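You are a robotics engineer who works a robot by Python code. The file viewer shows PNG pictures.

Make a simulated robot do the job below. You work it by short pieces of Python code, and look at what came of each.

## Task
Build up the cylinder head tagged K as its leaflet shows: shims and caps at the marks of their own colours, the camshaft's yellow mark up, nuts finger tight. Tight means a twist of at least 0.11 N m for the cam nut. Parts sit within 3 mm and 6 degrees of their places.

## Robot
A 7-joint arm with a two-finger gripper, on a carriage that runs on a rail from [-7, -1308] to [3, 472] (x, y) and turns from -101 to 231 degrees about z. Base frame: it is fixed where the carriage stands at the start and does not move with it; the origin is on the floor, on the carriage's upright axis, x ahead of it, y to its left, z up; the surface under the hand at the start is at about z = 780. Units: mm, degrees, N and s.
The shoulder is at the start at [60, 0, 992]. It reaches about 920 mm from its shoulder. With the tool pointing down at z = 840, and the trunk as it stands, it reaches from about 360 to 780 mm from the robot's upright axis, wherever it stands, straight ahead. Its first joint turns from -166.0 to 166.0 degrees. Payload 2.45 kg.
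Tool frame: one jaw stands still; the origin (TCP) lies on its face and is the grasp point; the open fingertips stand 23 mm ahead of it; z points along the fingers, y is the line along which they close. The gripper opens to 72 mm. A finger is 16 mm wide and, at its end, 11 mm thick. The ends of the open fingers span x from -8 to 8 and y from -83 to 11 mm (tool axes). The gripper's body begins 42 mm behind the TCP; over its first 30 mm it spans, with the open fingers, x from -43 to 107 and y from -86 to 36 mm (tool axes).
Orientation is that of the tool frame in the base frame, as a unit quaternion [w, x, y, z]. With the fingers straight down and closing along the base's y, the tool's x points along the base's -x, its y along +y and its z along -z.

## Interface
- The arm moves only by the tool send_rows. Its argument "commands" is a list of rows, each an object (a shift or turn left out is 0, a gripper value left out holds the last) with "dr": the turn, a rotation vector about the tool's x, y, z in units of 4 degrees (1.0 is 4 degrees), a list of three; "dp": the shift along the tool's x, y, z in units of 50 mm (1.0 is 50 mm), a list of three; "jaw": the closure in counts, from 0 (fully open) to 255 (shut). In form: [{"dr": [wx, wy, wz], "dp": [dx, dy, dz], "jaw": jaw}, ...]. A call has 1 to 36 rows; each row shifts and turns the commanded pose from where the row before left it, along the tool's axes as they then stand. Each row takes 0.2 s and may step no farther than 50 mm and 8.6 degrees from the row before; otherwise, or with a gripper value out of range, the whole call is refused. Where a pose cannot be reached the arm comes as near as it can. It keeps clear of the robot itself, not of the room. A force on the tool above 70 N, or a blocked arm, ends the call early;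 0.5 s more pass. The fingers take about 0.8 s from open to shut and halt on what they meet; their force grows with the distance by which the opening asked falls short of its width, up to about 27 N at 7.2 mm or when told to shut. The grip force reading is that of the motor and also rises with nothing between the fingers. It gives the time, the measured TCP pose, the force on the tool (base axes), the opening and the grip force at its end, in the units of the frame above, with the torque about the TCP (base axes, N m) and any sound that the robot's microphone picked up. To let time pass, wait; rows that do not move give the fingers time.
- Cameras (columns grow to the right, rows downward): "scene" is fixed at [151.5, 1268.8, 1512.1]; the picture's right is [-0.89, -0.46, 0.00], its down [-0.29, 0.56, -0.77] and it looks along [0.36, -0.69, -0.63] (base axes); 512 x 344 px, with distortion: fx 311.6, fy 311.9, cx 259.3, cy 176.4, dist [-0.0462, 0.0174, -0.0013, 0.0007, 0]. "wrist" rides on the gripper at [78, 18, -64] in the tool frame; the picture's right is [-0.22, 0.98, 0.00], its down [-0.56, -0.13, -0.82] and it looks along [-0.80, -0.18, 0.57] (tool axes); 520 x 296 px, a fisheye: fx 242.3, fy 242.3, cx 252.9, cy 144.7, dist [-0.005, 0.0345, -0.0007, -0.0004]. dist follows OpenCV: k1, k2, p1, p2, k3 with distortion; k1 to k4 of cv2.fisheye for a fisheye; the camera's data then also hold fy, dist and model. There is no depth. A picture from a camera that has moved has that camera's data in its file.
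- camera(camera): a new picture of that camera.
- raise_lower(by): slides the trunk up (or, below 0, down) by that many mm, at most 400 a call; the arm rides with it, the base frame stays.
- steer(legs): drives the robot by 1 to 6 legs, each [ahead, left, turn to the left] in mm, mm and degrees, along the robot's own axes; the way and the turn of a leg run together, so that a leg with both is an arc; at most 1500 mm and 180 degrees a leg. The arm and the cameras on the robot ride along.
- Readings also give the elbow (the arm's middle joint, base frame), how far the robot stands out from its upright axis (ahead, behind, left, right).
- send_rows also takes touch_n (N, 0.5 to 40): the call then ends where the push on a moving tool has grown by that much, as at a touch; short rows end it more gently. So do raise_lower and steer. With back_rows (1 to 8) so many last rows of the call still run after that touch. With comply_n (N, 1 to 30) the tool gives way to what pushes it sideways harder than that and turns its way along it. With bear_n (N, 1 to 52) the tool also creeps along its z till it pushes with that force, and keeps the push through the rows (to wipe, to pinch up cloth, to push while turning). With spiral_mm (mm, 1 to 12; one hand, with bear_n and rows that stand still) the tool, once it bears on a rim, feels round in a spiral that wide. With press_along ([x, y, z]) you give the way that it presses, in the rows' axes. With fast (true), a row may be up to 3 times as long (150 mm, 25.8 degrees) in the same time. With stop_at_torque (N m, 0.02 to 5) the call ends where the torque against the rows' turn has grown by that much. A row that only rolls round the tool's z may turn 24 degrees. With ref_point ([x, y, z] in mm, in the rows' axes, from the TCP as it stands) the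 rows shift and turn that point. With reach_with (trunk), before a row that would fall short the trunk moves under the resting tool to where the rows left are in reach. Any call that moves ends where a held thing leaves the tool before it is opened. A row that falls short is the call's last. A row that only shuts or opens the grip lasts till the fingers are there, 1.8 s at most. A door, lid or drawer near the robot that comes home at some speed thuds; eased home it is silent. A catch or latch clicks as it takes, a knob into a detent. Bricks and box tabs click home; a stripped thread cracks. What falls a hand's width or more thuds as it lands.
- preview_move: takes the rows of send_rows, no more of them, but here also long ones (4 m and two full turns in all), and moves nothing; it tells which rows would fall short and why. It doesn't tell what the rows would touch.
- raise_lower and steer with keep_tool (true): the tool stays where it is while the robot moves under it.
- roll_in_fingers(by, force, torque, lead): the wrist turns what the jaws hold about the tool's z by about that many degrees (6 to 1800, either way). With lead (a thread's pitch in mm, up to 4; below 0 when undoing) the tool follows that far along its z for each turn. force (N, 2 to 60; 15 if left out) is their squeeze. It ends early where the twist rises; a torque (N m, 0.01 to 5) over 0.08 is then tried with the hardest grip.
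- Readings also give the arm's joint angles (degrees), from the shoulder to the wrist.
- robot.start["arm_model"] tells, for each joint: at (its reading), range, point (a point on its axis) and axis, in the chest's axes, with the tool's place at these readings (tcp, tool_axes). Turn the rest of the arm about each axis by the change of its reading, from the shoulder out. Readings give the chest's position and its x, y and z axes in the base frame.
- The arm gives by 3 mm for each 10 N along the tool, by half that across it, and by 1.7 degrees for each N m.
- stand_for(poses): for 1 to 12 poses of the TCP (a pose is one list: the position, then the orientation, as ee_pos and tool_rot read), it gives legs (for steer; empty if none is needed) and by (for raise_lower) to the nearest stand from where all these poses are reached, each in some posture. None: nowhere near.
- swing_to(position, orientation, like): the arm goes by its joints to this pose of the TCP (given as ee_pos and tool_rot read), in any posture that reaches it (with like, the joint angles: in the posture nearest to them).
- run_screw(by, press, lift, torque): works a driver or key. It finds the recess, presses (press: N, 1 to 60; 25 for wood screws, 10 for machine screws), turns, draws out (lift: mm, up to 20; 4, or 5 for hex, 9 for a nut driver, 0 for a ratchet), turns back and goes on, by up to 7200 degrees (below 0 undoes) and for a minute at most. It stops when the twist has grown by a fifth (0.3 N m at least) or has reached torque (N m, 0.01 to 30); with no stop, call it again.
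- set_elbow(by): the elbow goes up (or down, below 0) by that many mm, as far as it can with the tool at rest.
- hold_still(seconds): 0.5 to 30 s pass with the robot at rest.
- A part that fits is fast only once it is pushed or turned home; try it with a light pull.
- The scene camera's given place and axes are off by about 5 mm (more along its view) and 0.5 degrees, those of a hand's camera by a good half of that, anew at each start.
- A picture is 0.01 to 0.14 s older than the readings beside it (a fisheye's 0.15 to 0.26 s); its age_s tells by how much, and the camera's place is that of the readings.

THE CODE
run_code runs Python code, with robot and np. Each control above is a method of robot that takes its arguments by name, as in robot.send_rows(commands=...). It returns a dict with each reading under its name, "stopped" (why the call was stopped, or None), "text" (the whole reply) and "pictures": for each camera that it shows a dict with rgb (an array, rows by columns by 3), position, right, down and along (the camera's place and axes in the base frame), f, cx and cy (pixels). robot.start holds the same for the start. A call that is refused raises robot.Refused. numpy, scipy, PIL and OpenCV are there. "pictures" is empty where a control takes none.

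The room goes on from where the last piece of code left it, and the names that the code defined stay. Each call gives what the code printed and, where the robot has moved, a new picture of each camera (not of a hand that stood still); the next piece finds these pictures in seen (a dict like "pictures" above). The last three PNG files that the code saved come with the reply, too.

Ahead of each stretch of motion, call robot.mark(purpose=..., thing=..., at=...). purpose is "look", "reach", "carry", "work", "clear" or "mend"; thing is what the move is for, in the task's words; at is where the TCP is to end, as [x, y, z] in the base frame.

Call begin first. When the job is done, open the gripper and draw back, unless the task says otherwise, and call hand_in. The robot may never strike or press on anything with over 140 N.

Request:
begin()

```text
The code runs in /workdir/runs/start0.
clock: 0.0
ee_pos: [500.3, 148.3, 1161.3]
tool_rot: [0.0, 0.0, 1.0, 0.0]
force: [0.7, 0.4, 1.0]
wrist_torque: [-0.01, 0.0, -0.04]
finger_gap: 71.6
grip_force: 0.1
joint angles: [5.7, 16.5, 32.0, 87.8, -36.8, 93.4, -1.0]
elbow: [209.5, 6.2, 1372.1]
trunk travel left (down, up): [-475.0, 115.0]
robot x, y, heading: [0.2, 0.2, 0.1]
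stands out: [545.0, 228.0, 682.0, 1519.0]
chest position: [0.2, -0.4, 991.6]
chest axes: [[1.0, 0.0, 0.0], [0.0, 1.0, 0.0], [0.0, 0.0, 1.0]]
at 0 s; pictures: scene, wrist
```

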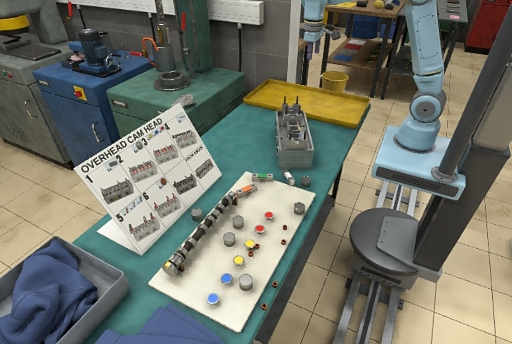

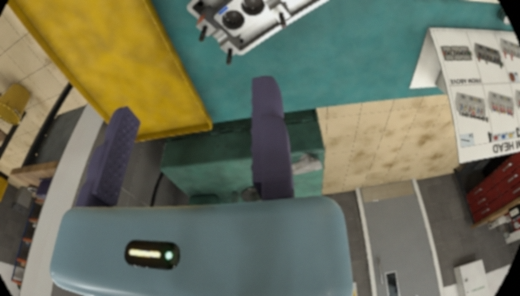

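```python
import cv2, json
from PIL import Image
print(robot.start.keys())
for k,v in robot.start.items():
    if k not in ('pictures','text'): print(k, v)
for c,p in robot.start['pictures'].items():
    print(c,{k:v for k,v in p.items() if k!='rgb'}, p['rgb'].shape)
def save(name,img,s=1,crop=None):
    if crop: img=img[crop[1]:crop[3],crop[0]:crop[2]]
    im=cv2.resize(img,None,fx=s,fy=s,interpolation=cv2.INTER_CUBIC)
    Image.fromarray(im).save(name)
sc=robot.start['pictures']['scene']['rgb']
save('a.png',sc,6,(65,95,235,260))
save('b.png',sc,6,(140,160,325,335))
save('c.png',sc,8,(235,75,345,200))
```

```text
dict_keys(['stopped', 'text', 'clock', 'ee_pos', 'tool_rot', 'force', 'wrist_torque', 'finger_gap', 'grip_force', 'joint angles', 'elbow', 'trunk travel left (down, up)', 'robot x, y, heading', 'stands out', 'chest position', 'chest axes', 'pictures', 'arm_model'])
stopped None
clock 0.0
ee_pos [500.3, 148.3, 1161.3]
tool_rot [0.0, 0.0, 1.0, 0.0]
force [0.7, 0.4, 1.0]
wrist_torque [-0.01, 0.0, -0.04]
finger_gap 71.6
grip_force 0.1
joint angles [5.7, 16.5, 32.0, 87.8, -36.8, 93.4, -1.0]
elbow [209.5, 6.2, 1372.1]
trunk travel left (down, up) [-475.0, 115.0]
robot x, y, heading [0.2, 0.2, 0.1]
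stands out [545.0, 228.0, 682.0, 1519.0]
chest position [0.2, -0.4, 991.6]
chest axes [[1.0, 0.0, 0.0], [0.0, 1.0, 0.0], [0.0, 0.0, 1.0]]
arm_model {'at': [5.73, 16.49, 31.96, 87.81, -36.79, 93.44, -0.97], 'range': [[-164.0, 164.0], [-84.0, 118.0], [-147.0, 147.0], [2.0, 147.0], [-164.0, 164.0], [-164.0, 164.0], [-172.0, 172.0]], 'point': [[60.0, 0.0, -168.4], [60.0, 0.0, 0.0], [94.4, -3.4, 116.8], [207.6, 5.6, 380.0], [307.6, 49.9, 395.8], [499.9, 147.8, 350.9], [500.0, 147.9, 280.9]], 'axis': [[0.0, 0.0, -1.0], [0.0998, 0.995, 0.0], [0.2824, -0.0283, 0.9589], [-0.4204, 0.8948, 0.1502], [0.8724, 0.4442, -0.204], [0.0155, 0.8662, -0.4995], [0.0009, 0.0007, -1.0]], 'slides': [False, False, False, False, False, False, False], 'tcp': [500.1, 147.9, 169.3], 'tool_axes': [[-1.0, 0.0004, -0.0009], [0.0004, 1.0, 0.0007], [0.0009, 0.0007, -1.0]]}
scene {'position': array([ 151.5, 1268.8, 1512.1]), 'right': array([-0.8871, -0.4616,  0.    ]), 'down': array([-0.2924,  0.562 , -0.7737]), 'along': array([ 0.3572, -0.6864, -0.6335]), 'f': 311.6, 'cx': 259.3, 'cy': 176.4, 'fy': 311.9, 'dist': array([-0.0462,  0.0174, -0.0013,  0.0007,  0.    ]), 'model': 'radial', 'age_s': 0.093} (344, 512, 3)
wrist {'position': array([ 421.7,  165.9, 1225.1]), 'right': array([2.166e-01, 9.762e-01, 9.000e-04]), 'down': array([ 0.5598, -0.125 ,  0.8192]), 'along': array([ 0.7998, -0.177 , -0.5735]), 'f': 242.3, 'cx': 252.9, 'cy': 144.7, 'fy': 242.3, 'dist': array([-0.005 ,  0.0345, -0.0007, -0.0004]), 'model': 'fisheye', 'age_s': 0.162} (296, 520, 3)
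at 0 s; pictures: a.png, b.png, c.png
```

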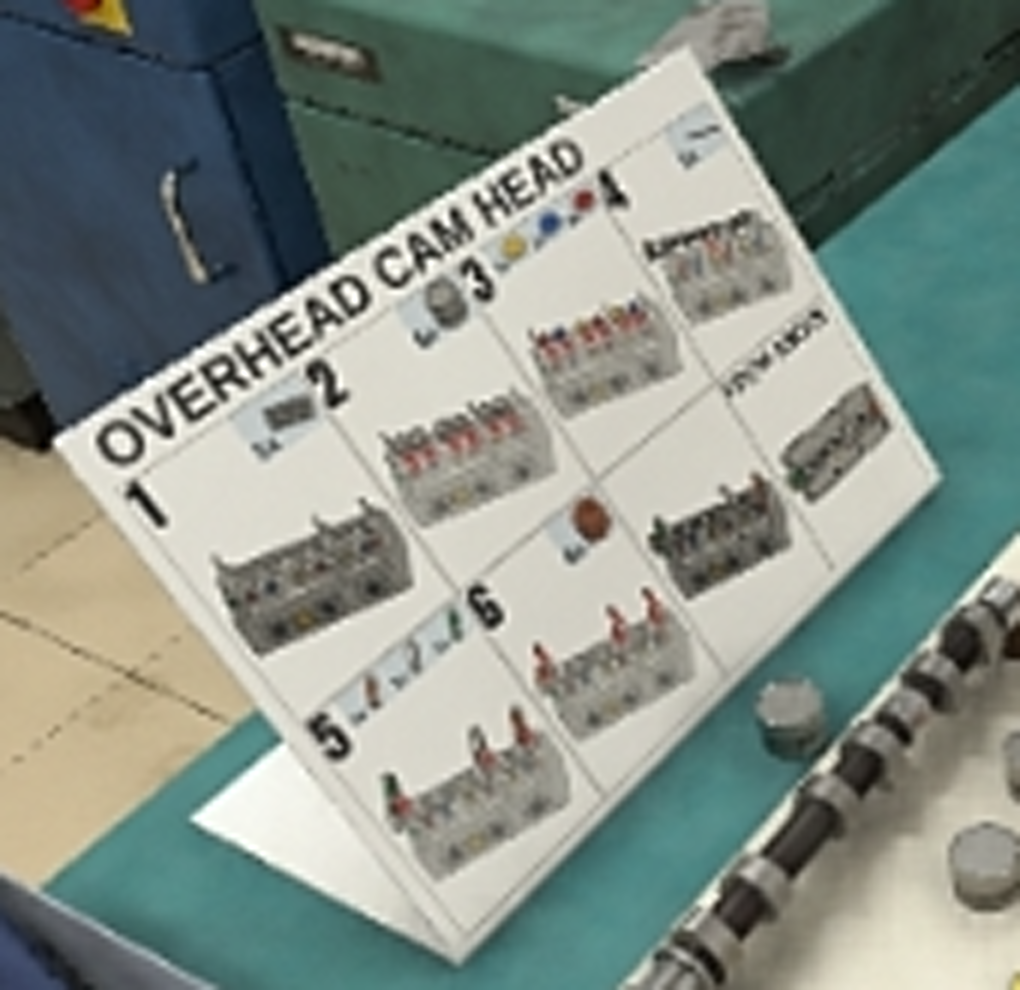

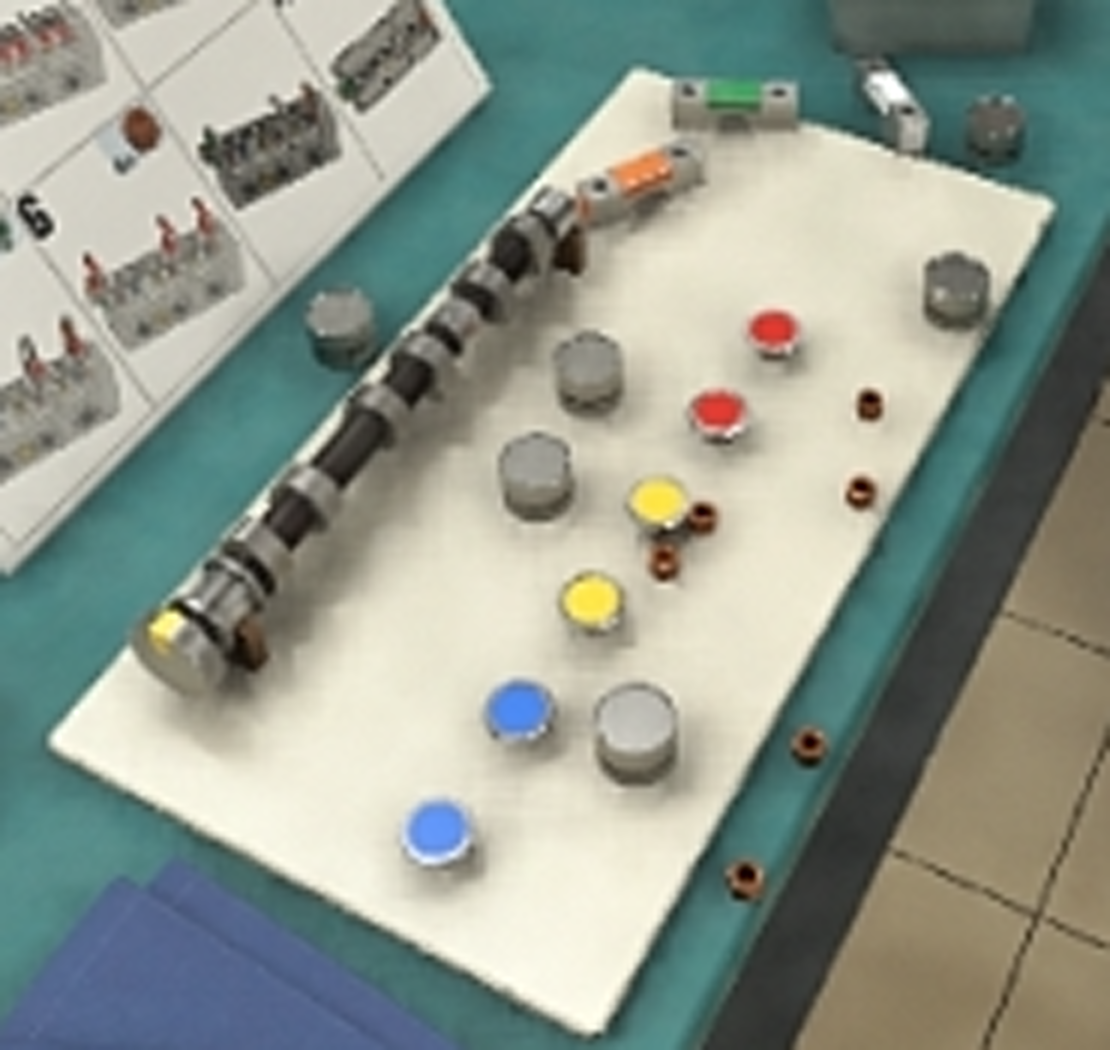

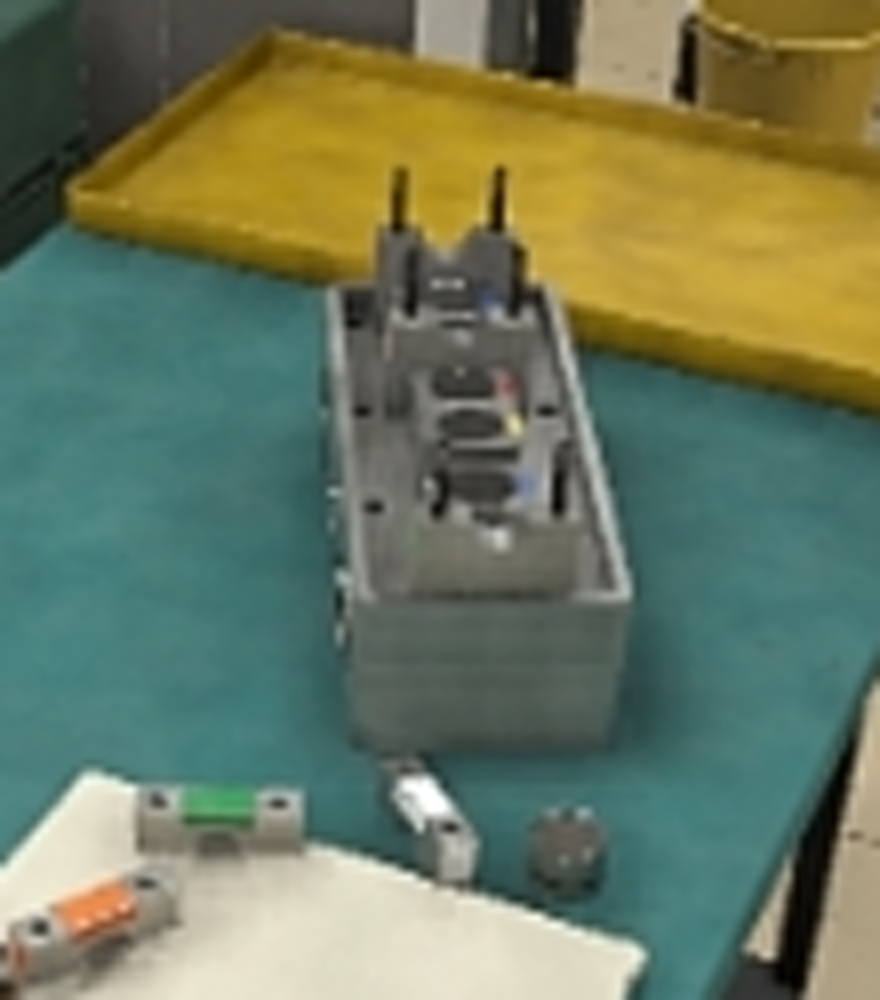

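```python
from scipy.spatial.transform import Rotation as Rot
np.set_printoptions(precision=1,suppress=True,linewidth=160)
def camR(p): return np.array([p['right'],p['down'],p['along']],float).T
def proj(p,X):
    X=np.asarray(X,float); sh=X.shape[:-1]
    c=(X.reshape(-1,3)-p['position'])@camR(p)
    d=p['dist']
    if p['model']=='fisheye':
        r=np.hypot(c[:,0],c[:,1])+1e-12; th=np.arctan2(r,c[:,2])
        td=th*(1+d[0]*th**2+d[1]*th**4+d[2]*th**6+d[3]*th**8)
        u=td*c[:,0]/r; v=td*c[:,1]/r
    else:
        x=c[:,0]/c[:,2]; y=c[:,1]/c[:,2]; r2=x*x+y*y
        k=1+d[0]*r2+d[1]*r2*r2+d[4]*r2**3
        u=x*k+2*d[2]*x*y+d[3]*(r2+2*x*x); v=y*k+d[2]*(r2+2*y*y)+2*d[3]*x*y
    return np.stack([p['f']*u+p['cx'],p['fy']*v+p['cy']],-1).reshape(sh+(2,))
def ray(p,uv):
    u=(uv[0]-p['cx'])/p['f']; v=(uv[1]-p['cy'])/p['fy']; d=p['dist']
    if p['model']=='fisheye':
        td=np.hypot(u,v)+1e-12; th=td
        for i in range(30):
            f=th*(1+d[0]*th**2+d[1]*th**4+d[2]*th**6+d[3]*th**8)-td
            th-=f/(1+3*d[0]*th**2+5*d[1]*th**4+7*d[2]*th**6+9*d[3]*th**8)
        c=np.array([np.sin(th)*u/td,np.sin(th)*v/td,np.cos(th)])
    else:
        x,y=u,v
        for i in range(30):
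            r2=x*x+y*y;k=1+d[0]*r2+d[1]*r2*r2+d[4]*r2**3
            x,y=(u-2*d[2]*x*y-d[3]*(r2+2*x*x))/k,(v-d[2]*(r2+2*y*y)-2*d[3]*x*y)/k
        c=np.array([x,y,1.]);c/=np.linalg.norm(c)
    return camR(p)@c
def onz(p,uv,z):
    r=ray(p,uv); return p['position']+r*(z-p['position'][2])/r[2]
def tri(obs):
    A=np.zeros((3,3));b=np.zeros(3)
    for p,uv in obs:
        r=ray(p,uv);M=np.eye(3)-np.outer(r,r);A+=M;b+=M@p['position']
    X=np.linalg.solve(A,b)
    return X,[np.round(proj(p,X)-uv,1) for p,uv in obs]
def ortho(p,x0,x1,y0,y1,z,s=2,grid=50,name=None):
    # picture: up = +x, left = +y
    xs=np.arange(x1,x0,-1/s); ys=np.arange(y1,y0,-1/s)
    X=np.stack(np.meshgrid(xs,ys,indexing='ij')+[np.full((len(xs),len(ys)),float(z))],-1) if isinstance(np.meshgrid(xs,ys),list) else np.stack(list(np.meshgrid(xs,ys,indexing='ij'))+[np.full((len(xs),len(ys)),float(z))],-1)
    uv=proj(p,X).astype(np.float32)
    im=cv2.remap(p['rgb'],uv[...,0],uv[...,1],cv2.INTER_CUBIC)
    if grid:
        for x in np.arange(np.ceil(x0/grid)*grid,x1+1e-6,grid):
            r=int(round((x1-x)*s)); cv2.line(im,(0,r),(14,r),(255,0,255),1); cv2.putText(im,'%d'%x,(16,r+4),0,0.4,(255,0,255),1)
            for y in np.arange(np.ceil(y0/grid)*grid,y1+1e-6,grid):
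                c=int(round((y1-y)*s)); cv2.drawMarker(im,(c,r),(255,0,255),cv2.MARKER_CROSS,5,1)
        for y in np.arange(np.ceil(y0/grid)*grid,y1+1e-6,grid):
            c=int(round((y1-y)*s)); cv2.putText(im,'%d'%y,(c-12,12),0,0.4,(255,0,255),1)
    if name: Image.fromarray(im).save(name)
    return im
S0=robot.start['pictures']['scene']; W0=robot.start['pictures']['wrist']
ortho(S0,250,900,-100,1050,785,1.2,50,'a.png')
save('b.png',W0['rgb'],3)
print(robot.start['text'][:300])
```

```text
clock: 0.0
ee_pos: [500.3, 148.3, 1161.3]
tool_rot: [0.0, 0.0, 1.0, 0.0]
force: [0.7, 0.4, 1.0]
wrist_torque: [-0.01, 0.0, -0.04]
finger_gap: 71.6
grip_force: 0.1
joint angles: [5.7, 16.5, 32.0, 87.8, -36.8, 93.4, -1.0]
elbow: [209.5, 6.2, 1372.1]
trunk travel left (down, up): [-475.0, 115.0]
robot
at 0 s; pictures: a.png, b.png
```

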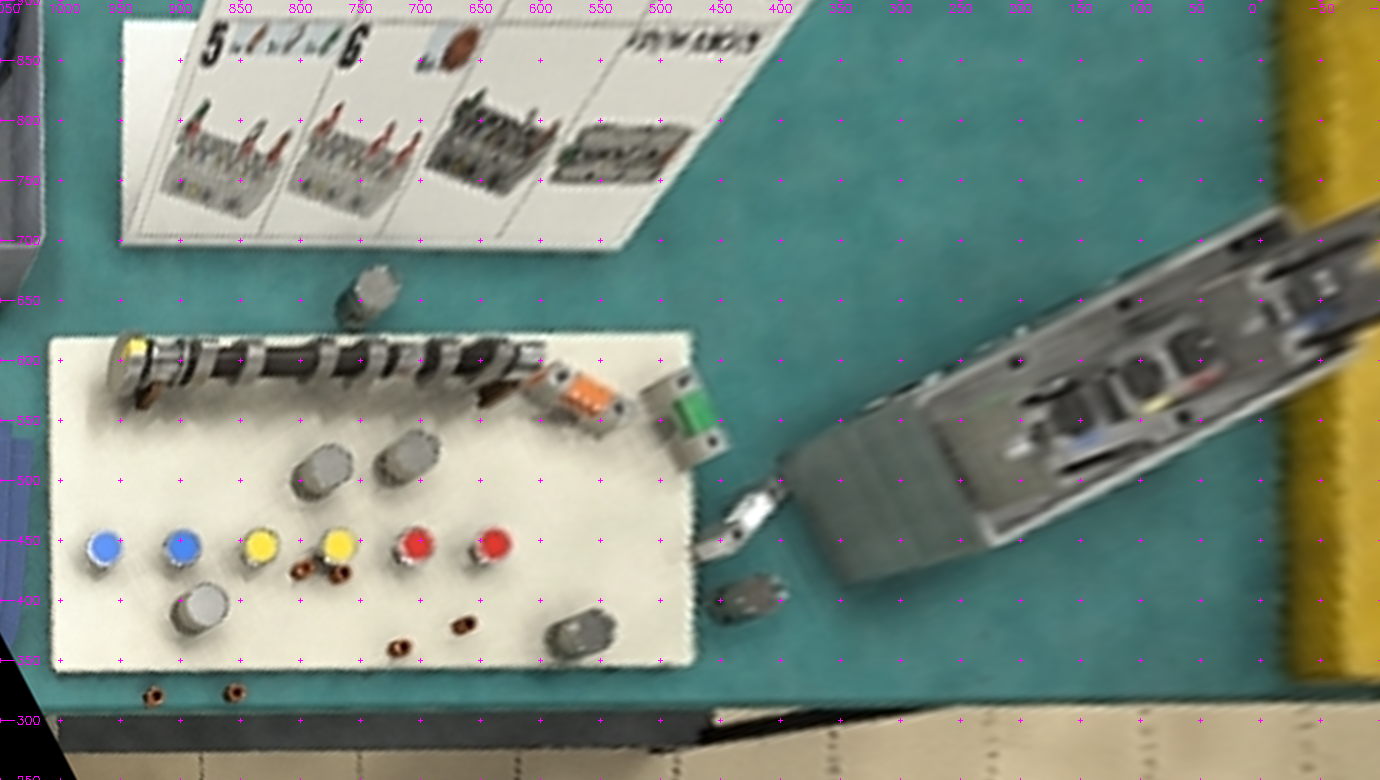

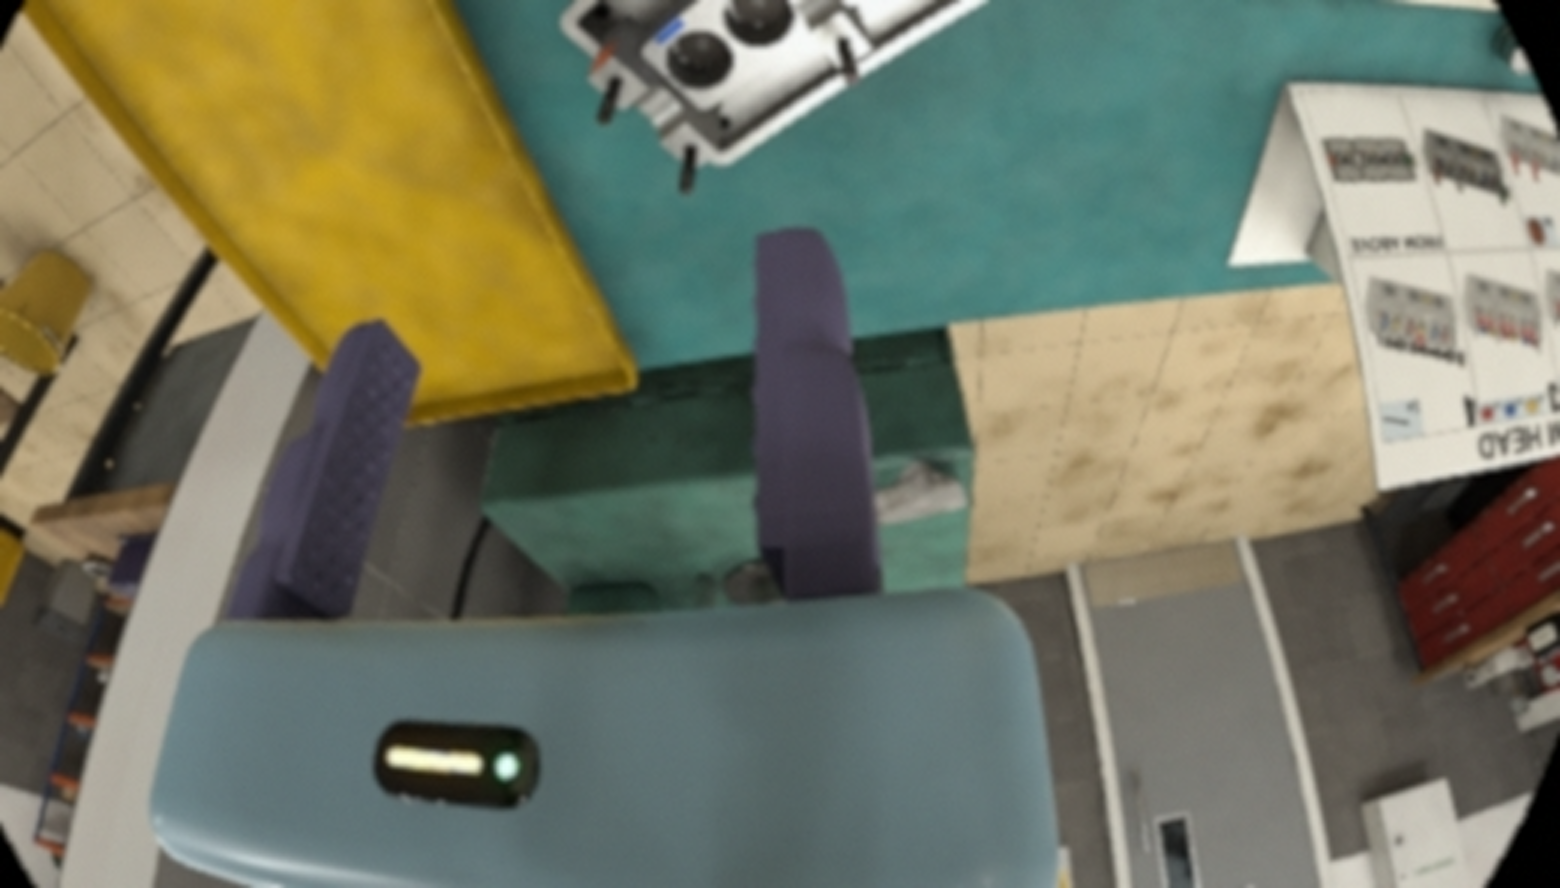

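```python
def Rt(yaw,tilt=0,roll=0):
    # tool down, yawed about base z; tilt about the tool's y, roll about the tool's x
    R0=np.array([[-1,0,0],[0,1,0],[0,0,-1.]])
    return Rot.from_euler('z',yaw,degrees=True).as_matrix()@R0@Rot.from_euler('y',tilt,degrees=True).as_matrix()@Rot.from_euler('x',roll,degrees=True).as_matrix()
def q_of(R):
    q=Rot.from_matrix(R).as_quat(); return [q[3],q[0],q[1],q[2]]
def R_of(q): return Rot.from_quat([q[1],q[2],q[3],q[0]]).as_matrix()
P=[(600,80,930,-66),(460,350,930,-66),(400,435,810,-66),(367,575,810,-66),(635,745,810,0),(445,965,810,-40),(320,920,805,0),(590,780,830,-90),(600,80,1020,-66),(445,965,950,-40)]
r=robot.stand_for(poses=[[float(a),float(b),float(c)]+[float(v) for v in q_of(Rt(y))] for a,b,c,y in P])
print(r['text'])
# triangulate the far studs with the two cameras
print(tri([(S0,(235+401/8-.5,75+168/8-.5)),(W0,(686/3-.5,190/3-.5))]))
print(tri([(S0,(235+499/8-.5,75+168/8-.5)),(W0,(603/3-.5,120/3-.5))]))
print(tri([(S0,(235+413/8-.5,75+245/8-.5)),(W0,(852/3-.5,77/3-.5))]))
print(tri([(S0,(235+333/8-.5,75+287/8-.5)),(W0,(722/3-.5,165/3-.5))]))
print(tri([(S0,(235+550/8-.5,75+285/8-.5)),(W0,(560/3-.5,22/3-.5))]))
print(tri([(S0,(65+941/6-.5,95+478/6-.5)),(W0,(1290/3-.5,85/3-.5))]))
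print(tri([(S0,(65+688/6-.5,95+45/6-.5)),(W0,(1380/3-.5,488/3-.5))]))
```

```text
legs: [[2.5, 469.0, 0.0]]
by: 100.0
(array([637.6,  80.8, 917.7]), [array([1.4, 1.2]), array([1.3, 4.8])])
(array([587.9,  54.4, 917.6]), [array([1.9, 1.1]), array([2.3, 6. ])])
(array([588.1, 174.5, 924.2]), [array([1.8, 1.2]), array([1.8, 6.3])])
(array([673.9,  87.4, 841. ]), [array([1.1, 0.9]), array([0.9, 3.3])])
(array([558.8,  27.5, 842.5]), [array([2.4, 0.9]), array([3.1, 5.9])])
(array([697.6, 521.4, 769.5]), [array([1.1, 0.9]), array([0.3, 2.3])])
(array([ 851.4,  520.2, 1032.7]), [array([0.2, 0.4]), array([-0. ,  0.7])])
at 0 s; pictures: scene, wrist
```

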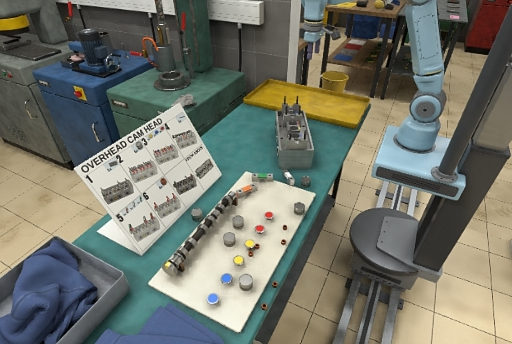

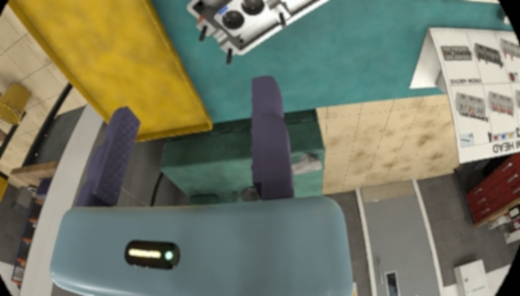

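```python
LOG=[]   # (tag, picture, tcp, R)
ST={}
def upd(r):
    ST['p']=np.array(r['ee_pos'],float); ST['R']=R_of(r['tool_rot']); ST['r']=r
def snap(tag,r=None):
    r=robot.camera(camera='wrist')
    p=r['pictures']['wrist']
    if 'ee_pos' in r: upd(r)
    LOG.append(dict(tag=tag,pic=p,p=ST['p'].copy(),R=ST['R'].copy()))
    return p
upd(robot.start)
LOG.append(dict(tag='start',pic=W0,p=ST['p'].copy(),R=ST['R'].copy()))
robot.mark(purpose='reach',thing='tappets and cylinder head',at=[503,617,1161])
r=robot.steer(legs=[[2.5,469,0]]); upd(r); print(r['text'])
p=snap('drive'); 
r2=robot.camera(camera='wrist'); print(r2.keys()); print(r2['text'])
save('a.png',p['rgb'][::-1,::-1],3)
```

```text
clock: 3.0
ee_pos: [500.9, 619.2, 1161.0]
tool_rot: [0.001, -0.003, 1.0, 0.001]
force: [-0.9, -0.7, -0.9]
wrist_torque: [0.02, 0.0, 0.03]
finger_gap: 71.6
grip_force: 0.1
joint angles: [5.7, 16.5, 32.0, 87.8, -36.8, 93.4, -1.0]
elbow: [211.9, 471.2, 1372.5]
trunk travel left (down, up): [-475.0, 115.0]
robot x, y, heading: [1.8, 464.9, 0.3]
stands out: [545.0, 228.0, 250.0, 1988.0]
chest position: [1.9, 467.1, 991.4]
chest axes: [[1.0, 0.0072, 0.0], [-0.0072, 1.0, -0.0001], [0.0, 0.0001, 1.0]]
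dict_keys(['stopped', 'text', 'taken', 'pictures'])
taken
at 3 s; pictures: scene, wrist, a.png
```

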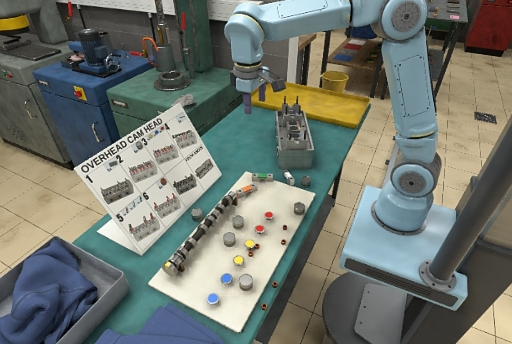

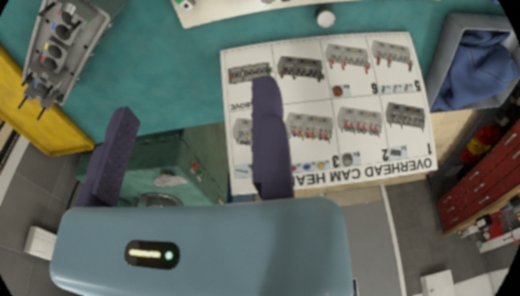

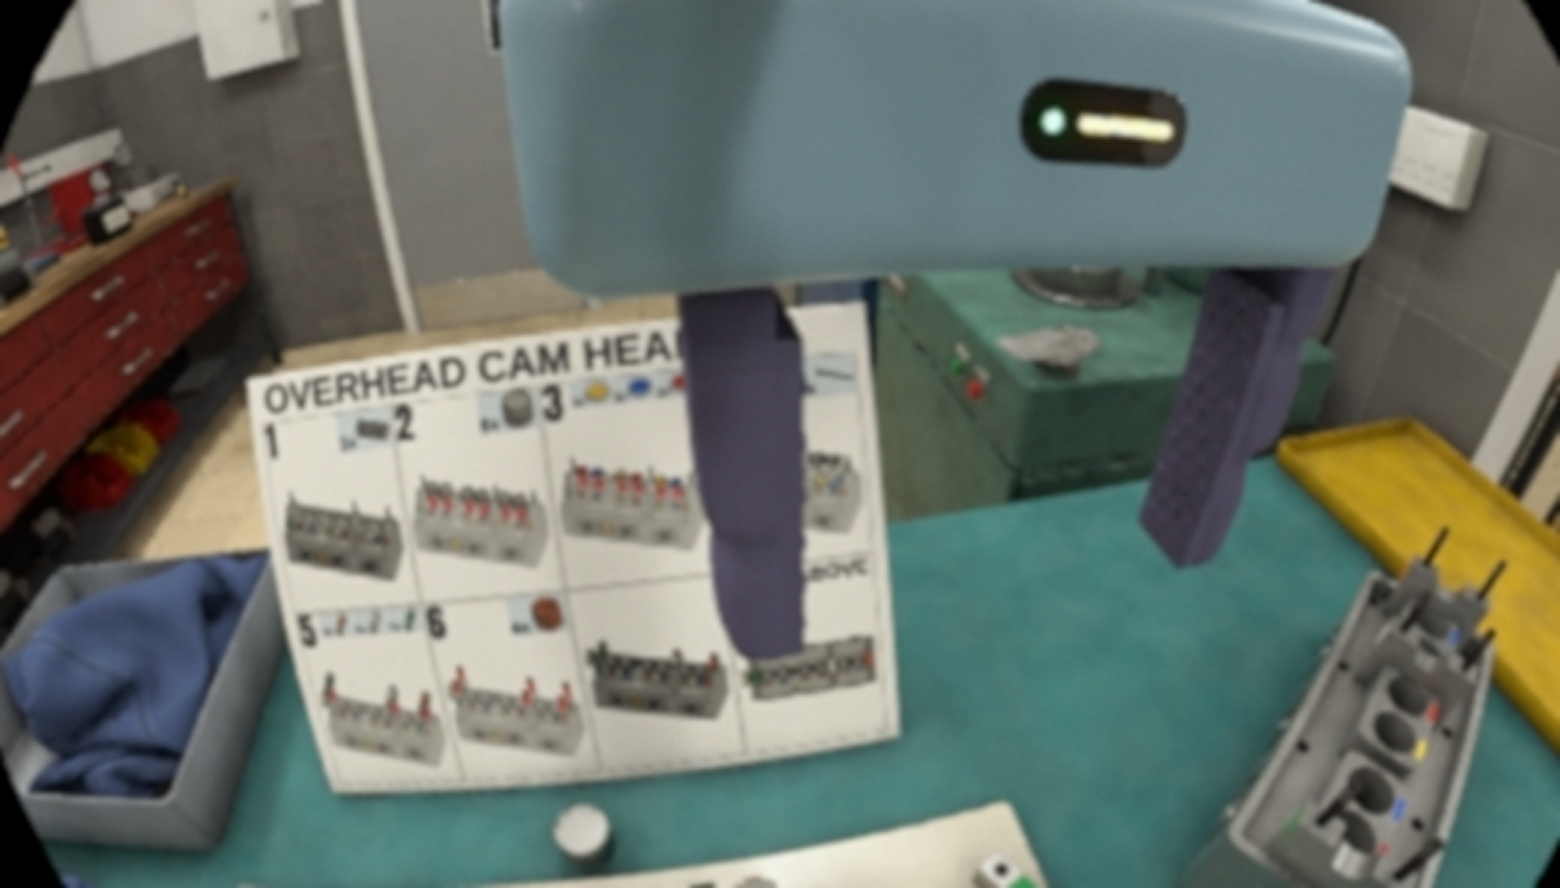

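```python
from scipy.spatial.transform import Slerp
# nominal camera mount from the start
CN=np.array([78.,18.,-64.])
_r=np.array([-0.22,0.98,0.]);
MN=R_of([0,0,1,0]).T@camR(W0)
print(MN.round(4).tolist(), R_of([0,0,1,0]).T@(W0['position']-np.array(robot.start['ee_pos'])))
def jaw_of(gap): return int(np.clip(round(255*(1-gap/72.)),0,255))
CMD=dict(p=ST['p'].copy(),R=ST['R'].copy(),jaw=0)
def sync(): CMD['p']=ST['p'].copy(); CMD['R']=ST['R'].copy()
def rows_from(poses,jaws=None):
    rows=[];p=CMD['p'];R=CMD['R']
    for i,(q,Q) in enumerate(poses):
        row=dict(dp=(R.T@(q-p)/50).tolist(),dr=(np.degrees(Rot.from_matrix(R.T@Q).as_rotvec())/4).tolist())
        if jaws is not None and jaws[i] is not None: row['jaw']=int(jaws[i])
        rows.append(row);p,R=q,Q
    return rows
def plan(pts,R=None,step=35,astep=7,blend=40,rspan=(0,1),nmin=2):
    P=[CMD['p']]+[np.array(x,float) for x in pts]
    R=CMD['R'] if R is None else R
    d=[P[0]]
    for i in range(1,len(P)-1):
        a=P[i-1]-P[i];b=P[i+1]-P[i];la=np.linalg.norm(a);lb=np.linalg.norm(b)
        if la<1e-6 or lb<1e-6: continue
        ra=min(blend,la*(0.5 if i>1 else 0.7));rb=min(blend,lb*(0.5 if i<len(P)-2 else 0.7))
        A=P[i]+a/la*ra;B=P[i]+b/lb*rb
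        for t in np.linspace(0,1,12): d.append((1-t)**2*A+2*t*(1-t)*P[i]+t*t*B)
    d.append(P[-1]);d=np.array(d)
    s=np.r_[0,np.cumsum(np.linalg.norm(np.diff(d,axis=0),axis=1))];L=s[-1]
    rv=Rot.from_matrix(CMD['R'].T@R).as_rotvec();ang=np.degrees(np.linalg.norm(rv))
    n=nmin
    while True:
        k=np.arange(n)+.5; ramp=min(3,n/2)
        w=np.minimum(1,np.minimum(k,n-k)/ramp); u=np.cumsum(w)/w.sum()
        ur=np.clip((u-rspan[0])/(rspan[1]-rspan[0]),0,1)
        if (np.diff(np.r_[0,u]).max()*L<=step and np.diff(np.r_[0,ur]).max()*ang<=astep) or n>=200: break
        n+=1
    poses=[(np.array([np.interp(x*L,s,d[:,j]) for j in range(3)]) if L>1e-9 else P[-1],CMD['R']@Rot.from_rotvec(rv*y).as_matrix()) for x,y in zip(u,ur)]
    return poses
def brief(r):
    R=ST['R']; e=np.degrees(Rot.from_matrix(R@CMD['R'].T).as_rotvec())
    print('t',r['clock'],'pos',r['ee_pos'],'err',ST['p']-CMD['p'],'rerr',e.round(2).tolist(),'F',r['force'],'T',r['wrist_torque'],'gap',r['finger_gap'],'gf',r['grip_force'],'stop',r['stopped'])
    known=('clock','ee_pos','tool_rot','force:','wrist_torque','finger_gap','grip_force','joint angles','elbow','trunk travel','robot x','stands out','chest ')
    for l in r['text'].split('\n'):
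        if not l.startswith(known): print('   >',l)
def go(pts,R=None,gap=None,jaw=None,tag=None,jspan=(0,1),step=35,astep=7,blend=40,rspan=(0,1),nmin=2,hold=0,**kw):
    poses=plan(pts,R,step,astep,blend,rspan,nmin)
    poses+= [poses[-1]]*hold
    if gap is not None: jaw=jaw_of(gap)
    jaws=None
    if jaw is not None:
        n=len(poses); i0=int(jspan[0]*n); jaws=[None if i<i0 else jaw for i in range(n)]; CMD['jaw']=jaw
    assert len(poses)<=36,len(poses)
    r=robot.send_rows(commands=rows_from(poses,jaws),**kw); upd(r)
    CMD['p'],CMD['R']=poses[-1][0].copy(),poses[-1][1].copy()
    brief(r)
    if r['stopped']: sync()
    if tag: snap(tag)
    return r
def prev(pts,R=None,**k):
    print(robot.preview_move(commands=rows_from(plan(pts,R,**k)))['text'])
def show(p,name='a.png',s=3): save(name,p['rgb'][::-1,::-1],s)
print(tri([(S0,(140+340/6-.5,160+312/6-.5)),(LOG[1]['pic'],(519-(582/3-.5),295-(828/3-.5)))]))
prev([(630,690,1085),(630,750,900)],Rt(0))
robot.mark(purpose='reach',thing='tappet',at=[630,690,1085])
r=go([(630,690,1085)],Rt(0),tag='leaf1')
print(r['pictures'].keys())
show(LOG[-1]['pic'])
```

```text
[[-0.2166, -0.5598, -0.7998], [0.9762, -0.125, -0.177], [-0.0009, -0.8192, 0.5735]] [ 78.6  17.6 -63.8]
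(array([655.3, 735.4, 784. ]), [array([1.3, 0.8]), array([0.7, 2.3])])
every row is in reach
t 5.1 pos [630.5, 692.6, 1084.7] err [ 0.5  2.6 -0.3] rerr [0.0, 0.23, 0.0] F [-0.3, -0.3, -0.2] T [-0.02, 0.0, -0.01] gap 71.6 gf 0.1 stop None
   > joints allow a turn about the tool's z of: [260.0, -180.0]
dict_keys([])
at 5 s; pictures: scene, wrist, a.png
```

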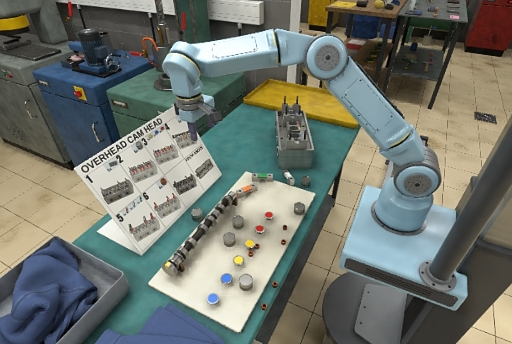

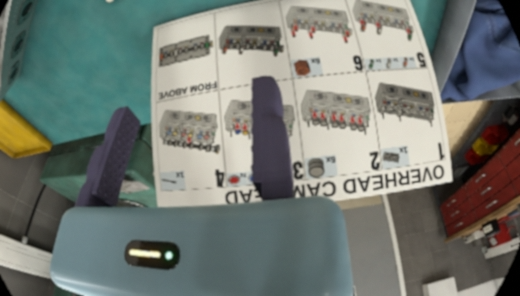

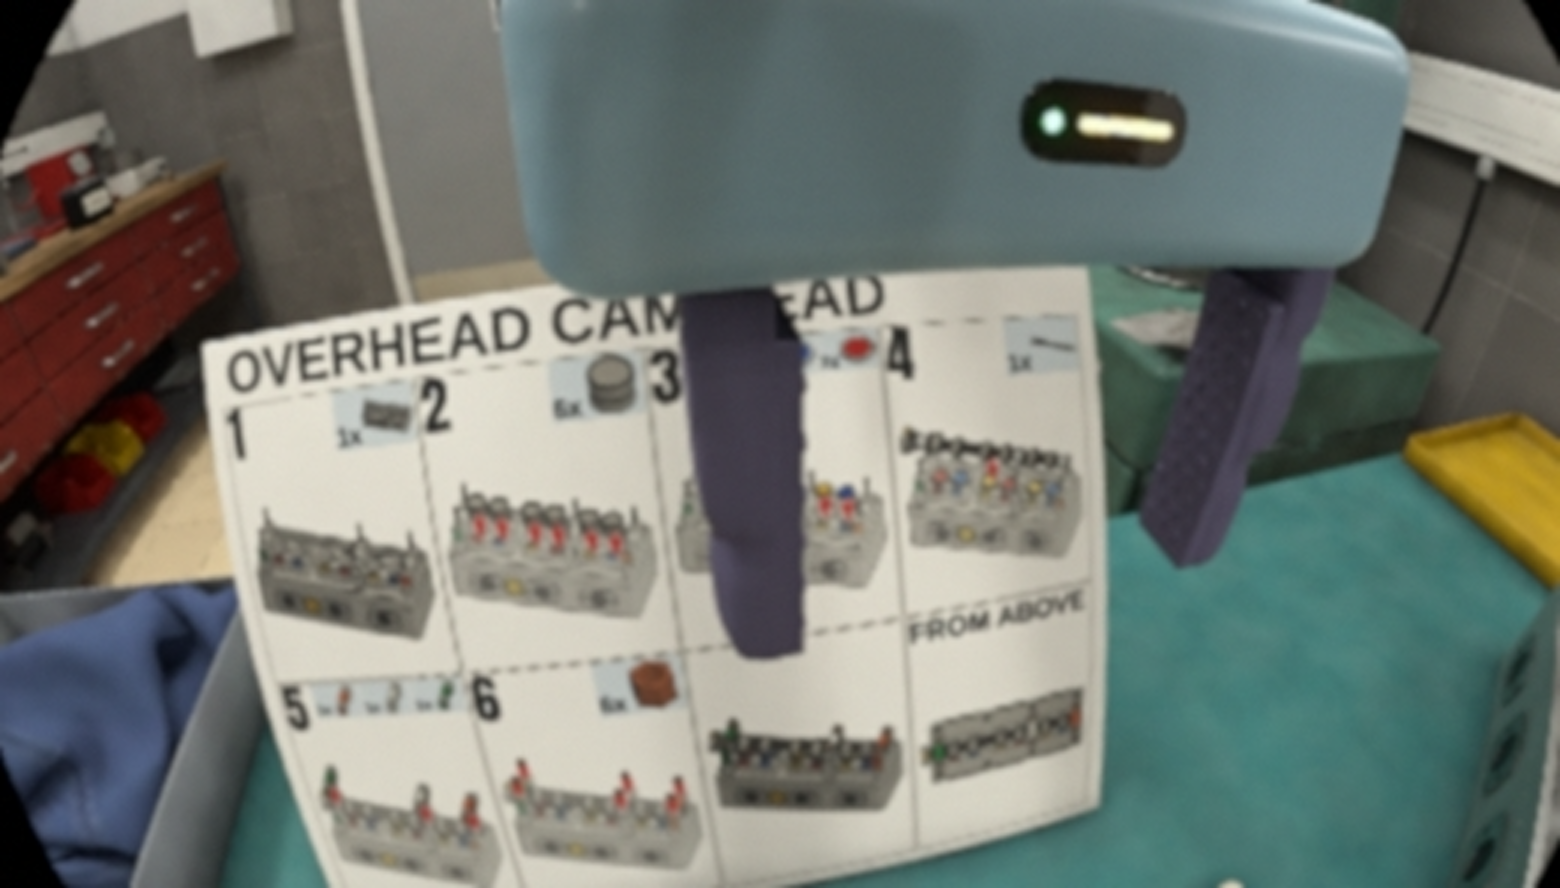

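```python
robot.mark(purpose='reach',thing='tappet',at=[625,752,930])
r=go([(625,750,930)],Rt(0),gap=50,tag='leaf2')
print(r['text'])
show(LOG[-1]['pic'])
for l in LOG:
    p=l['pic']; print(l['tag'], l['R'].T@(p['position']-l['p']), np.degrees(Rot.from_matrix((l['R']@MN).T@camR(p)).as_rotvec()).round(2).tolist())
```

```text
t 7.1 pos [625.1, 750.3, 930.9] err [0.1 0.3 0.9] rerr [0.0, 0.11, -0.11] F [0.9, -0.8, -0.3] T [-0.03, 0.0, 0.03] gap 50.2 gf 0.0 stop None
   > joints allow a turn about the tool's z of: [250.0, -200.0]
clock: 7.1
ee_pos: [625.1, 750.3, 930.9]
tool_rot: [-0.001, 0.001, 1.0, 0.0]
force: [0.9, -0.8, -0.3]
wrist_torque: [-0.03, 0.0, 0.03]
finger_gap: 50.2
grip_force: 0.0
joint angles: [-12.1, 50.7, 27.6, 70.7, -44.7, 75.7, 20.4]
elbow: [385.5, 560.8, 1221.7]
joints allow a turn about the tool's z of: [250.0, -200.0]
trunk travel left (down, up): [-475.0, 115.0]
robot x, y, heading: [1.1, 468.3, 0.1]
stands out: [682.0, 228.0, 338.0, 1988.0]
chest position: [1.9, 467.6, 991.2]
chest axes: [[1.0, 0.0072, 0.0], [-0.0072, 1.0, 0.0], [0.0, 0.0, 1.0]]
start [ 78.6  17.6 -63.8] [-0.0, 0.0, -0.0]
drive [ 78.6  18.8 -63.9] [0.04, -0.07, -0.15]
leaf1 [ 78.4  16.5 -63.3] [-0.07, -0.07, 0.01]
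leaf2 [ 78.   17.9 -63.4] [0.01, -0.04, -0.05]
at 7 s; pictures: scene, wrist, a.png
```

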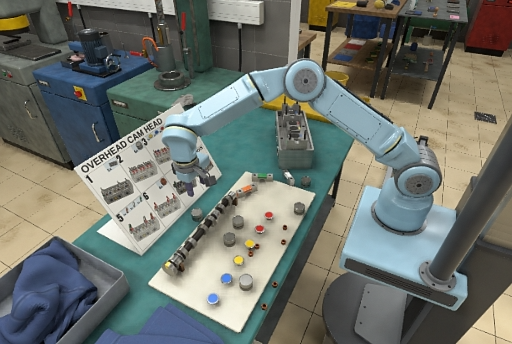

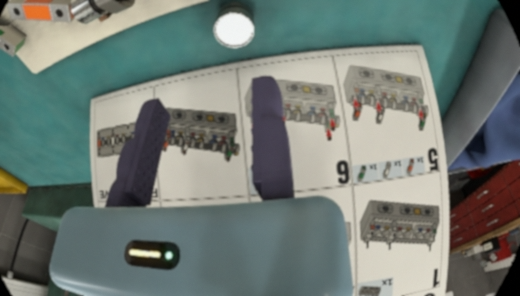

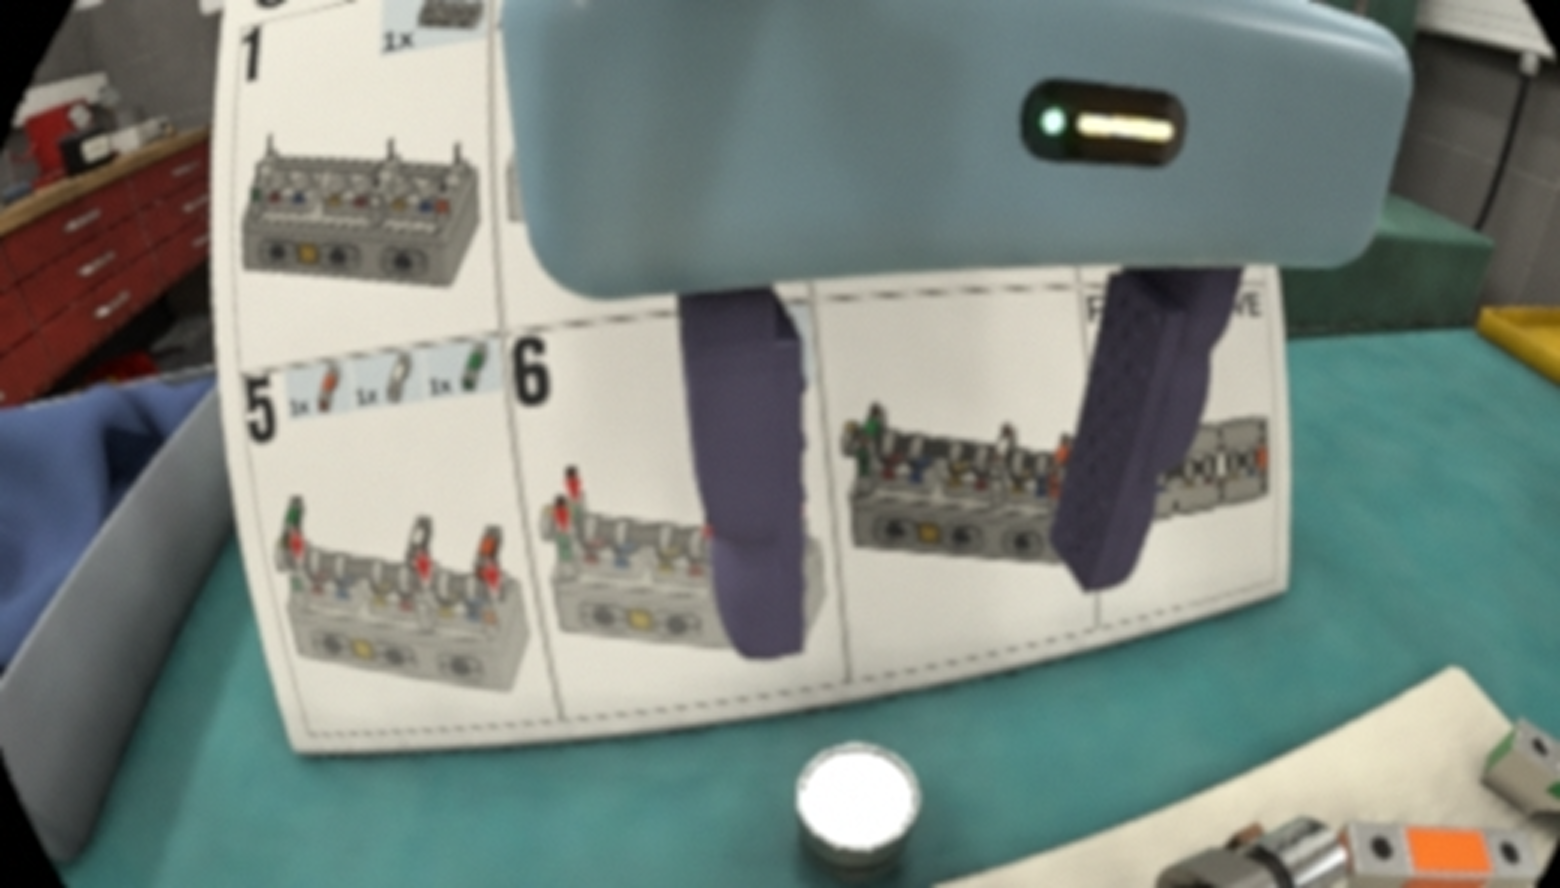

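```python
from scipy.optimize import least_squares
def fl(x,y,s=3): return (519-((x+.5)/s-.5),295-((y+.5)/s-.5))
def cr(x,y,s,ox,oy): return (ox+(x+.5)/s-.5,oy+(y+.5)/s-.5)
CAL=dict(w=np.zeros(3),t=np.zeros(3),sw=np.zeros(3),st=np.zeros(3))
def cam(p,cal=None,d=None):
    cal=cal or CAL
    q=dict(p)
    R=camR(p); U,_,Vt=np.linalg.svd(R); R=U@Vt
    if p['model']=='fisheye':
        Rtool=R@MN.T; pos=p['position']+Rtool@cal['t']
        R=Rtool@Rot.from_rotvec(np.radians(cal['w'])).as_matrix()@MN
    else:
        pos=p['position']+cal['st']; R=Rot.from_rotvec(np.radians(cal['sw'])).as_matrix()@R
    if d is not None:
        pos=pos+d[:3]; R=Rot.from_rotvec(np.radians(d[3:])).as_matrix()@R
    q['position']=pos;q['right'],q['down'],q['along']=R.T
    return q
PIC={l['tag']:l['pic'] for l in LOG}; PIC['S0']=S0
TR=[ {'leaf2':fl(297,752),'drive':fl(335,792),'S0':cr(457,966,6,65,95)},
 {'leaf2':fl(1288,592),'leaf1':fl(1100,806),'drive':fl(900,737),'start':cr(1290,85,3,0,0),'S0':cr(941,478,6,65,95)},
 {'leaf1':fl(202,343),'drive':fl(247,379),'S0':cr(52,433,6,65,95)},
 {'leaf1':fl(1087,267),'drive':fl(866,303),'start':cr(1380,488,3,0,0),'S0':cr(688,45,6,65,95)},
 {'leaf2':fl(1458,664),'drive':fl(1006,801),'S0':cr(636,68,6,140,160)},
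 {'leaf2':fl(858,797),'drive':fl(582,828),'S0':cr(340,312,6,140,160)},
 {'drive':fl(1445,530),'start':cr(686,190,3,0,0),'S0':cr(401,168,8,235,75)},
 {'drive':fl(1502,563),'start':cr(603,120,3,0,0),'S0':cr(499,168,8,235,75)},
 {'drive':fl(1375,572),'start':cr(722,165,3,0,0),'S0':cr(333,287,8,235,75)},
 {'drive':fl(1278,440),'leaf1':fl(1408,437),'leaf2':fl(1480,310),'start':cr(636,387,3,0,0),'S0':cr(68,186,8,235,75)},
]
def BA(TR,sp=0.5,sr=0.05,spx=0.5,verbose=True):
    tags=sorted({k for t in TR for k in t if k!='S0'})
    X0=np.array([tri([(cam(PIC[k]),uv) for k,uv in t.items()])[0] for t in TR])
    idx={k:[i for i,t in enumerate(TR) if k in t] for k in tags+['S0']}
    UV={k:np.array([TR[i][k] for i in idx[k]]) for k in idx}
    def un(x):
        cal=dict(w=x[0:3],t=x[3:6],sw=x[6:9],st=x[9:12]); D=x[12:12+6*len(tags)].reshape(-1,6); X=x[12+6*len(tags):].reshape(-1,3); return cal,D,X
    def f(x,split=False):
        cal,D,X=un(x); out=[]
        for j,k in enumerate(tags+['S0']):
            if len(idx[k])==0: out.append(np.zeros(0)); continue
            out.append((proj(cam(PIC[k],cal,D[j] if k!='S0' else None),X[idx[k]])-UV[k]).ravel()/spx)
        if split: return out
        out+= [cal['w']/0.4,cal['t']/2.5,cal['sw']/0.5,cal['st']/6,(D[:,:3]/sp).ravel(),(D[:,3:]/sr).ravel()]
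        return np.concatenate(out)
    x0=np.r_[CAL['w'],CAL['t'],CAL['sw'],CAL['st'],np.zeros(6*len(tags)),X0.ravel()]
    s=least_squares(f,x0,loss='soft_l1',f_scale=2,x_scale='jac',max_nfev=40)
    cal,D,X=un(s.x); C=np.linalg.pinv(s.jac.T@s.jac); sd=np.sqrt(np.diag(C))
    if verbose:
        for i,k in enumerate(['w','t','sw','st']): print(k,cal[k].round(2).tolist(),'+-',sd[3*i:3*i+3].round(2).tolist())
        for j,(k,o) in enumerate(zip(tags+['S0'],f(s.x,True))): print(k,len(o)//2,'rms %.2f'%(np.sqrt(np.mean(o**2))*spx), D[j].round(2).tolist() if k!='S0' else '')
    return cal,dict(zip(tags,D)),X
cal,D,X=BA(TR); print(X)
```

```text
w [0.15, -0.21, 0.14] +- [0.15, 0.21, 0.14]
t [-0.02, 0.69, -0.49] +- [2.4, 2.41, 2.41]
sw [-0.5, -0.1, -0.95] +- [0.19, 0.27, 0.18]
st [-0.24, -4.58, -3.04] +- [4.51, 4.0, 4.37]
drive 10 rms 0.41 [0.32, -0.07, -0.02, 0.03, -0.01, -0.02]
leaf1 4 rms 1.12 [-0.07, 0.55, 0.23, 0.01, -0.0, 0.02]
leaf2 5 rms 0.17 [-0.2, -0.27, -0.06, -0.02, 0.01, -0.0]
start 6 rms 0.24 [-0.04, -0.13, -0.12, -0.02, 0.01, 0.0]
S0 10 rms 0.30 
[[ 697.2  927.1  779.3]
 [ 685.5  506.9  783.2]
 [ 842.6  922.6 1043.3]
 [ 833.9  504.3 1040.3]
 [ 611.4  456.3  789.6]
 [ 642.1  729.3  803.4]
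 [ 615.1   86.7  940.5]
 [ 567.5   61.9  940.2]
 [ 650.3   92.2  868.4]
 [ 908.7  -61.2  808.5]]
at 7 s; pictures: none, as the robot has not moved
```

```python
CAL.update(cal)
robot.mark(purpose='reach',thing='tappet',at=[642,752,850])
r=go([(642,752,850)],Rt(0),tag='t1a')
show(LOG[-1]['pic'])
l=LOG[-1];p=l['pic']; print(l['tag'], l['R'].T@(p['position']-l['p']), np.degrees(Rot.from_matrix((l['R']@MN).T@camR(p)).as_rotvec()).round(2).tolist(), p['position'], p['age_s'])
p2=robot.camera(camera='wrist')['pictures']['wrist']; print(p2['position'],p2['along'].tolist(),p['along'].tolist(), np.abs(p2['rgb'].astype(int)-p['rgb']).mean())
```

```text
t 8.5 pos [641.6, 755.2, 850.8] err [-0.4  3.2  0.8] rerr [0.0, 0.11, 0.0] F [0.7, -0.5, -0.3] T [-0.03, -0.01, 0.0] gap 50.2 gf 0.0 stop None
   > joints allow a turn about the tool's z of: [250.0, -200.0]
t1a [ 77.2  17.3 -63.7] [-0.0, -0.07, 0.09] [564.5 772.5 914.7] 0.173
[564.5 772.5 914.7] [0.7985, -0.1781, -0.5751] [0.7985, -0.1781, -0.5751] 0.8237309424809425
at 8 s; pictures: scene, wrist, a.png
```

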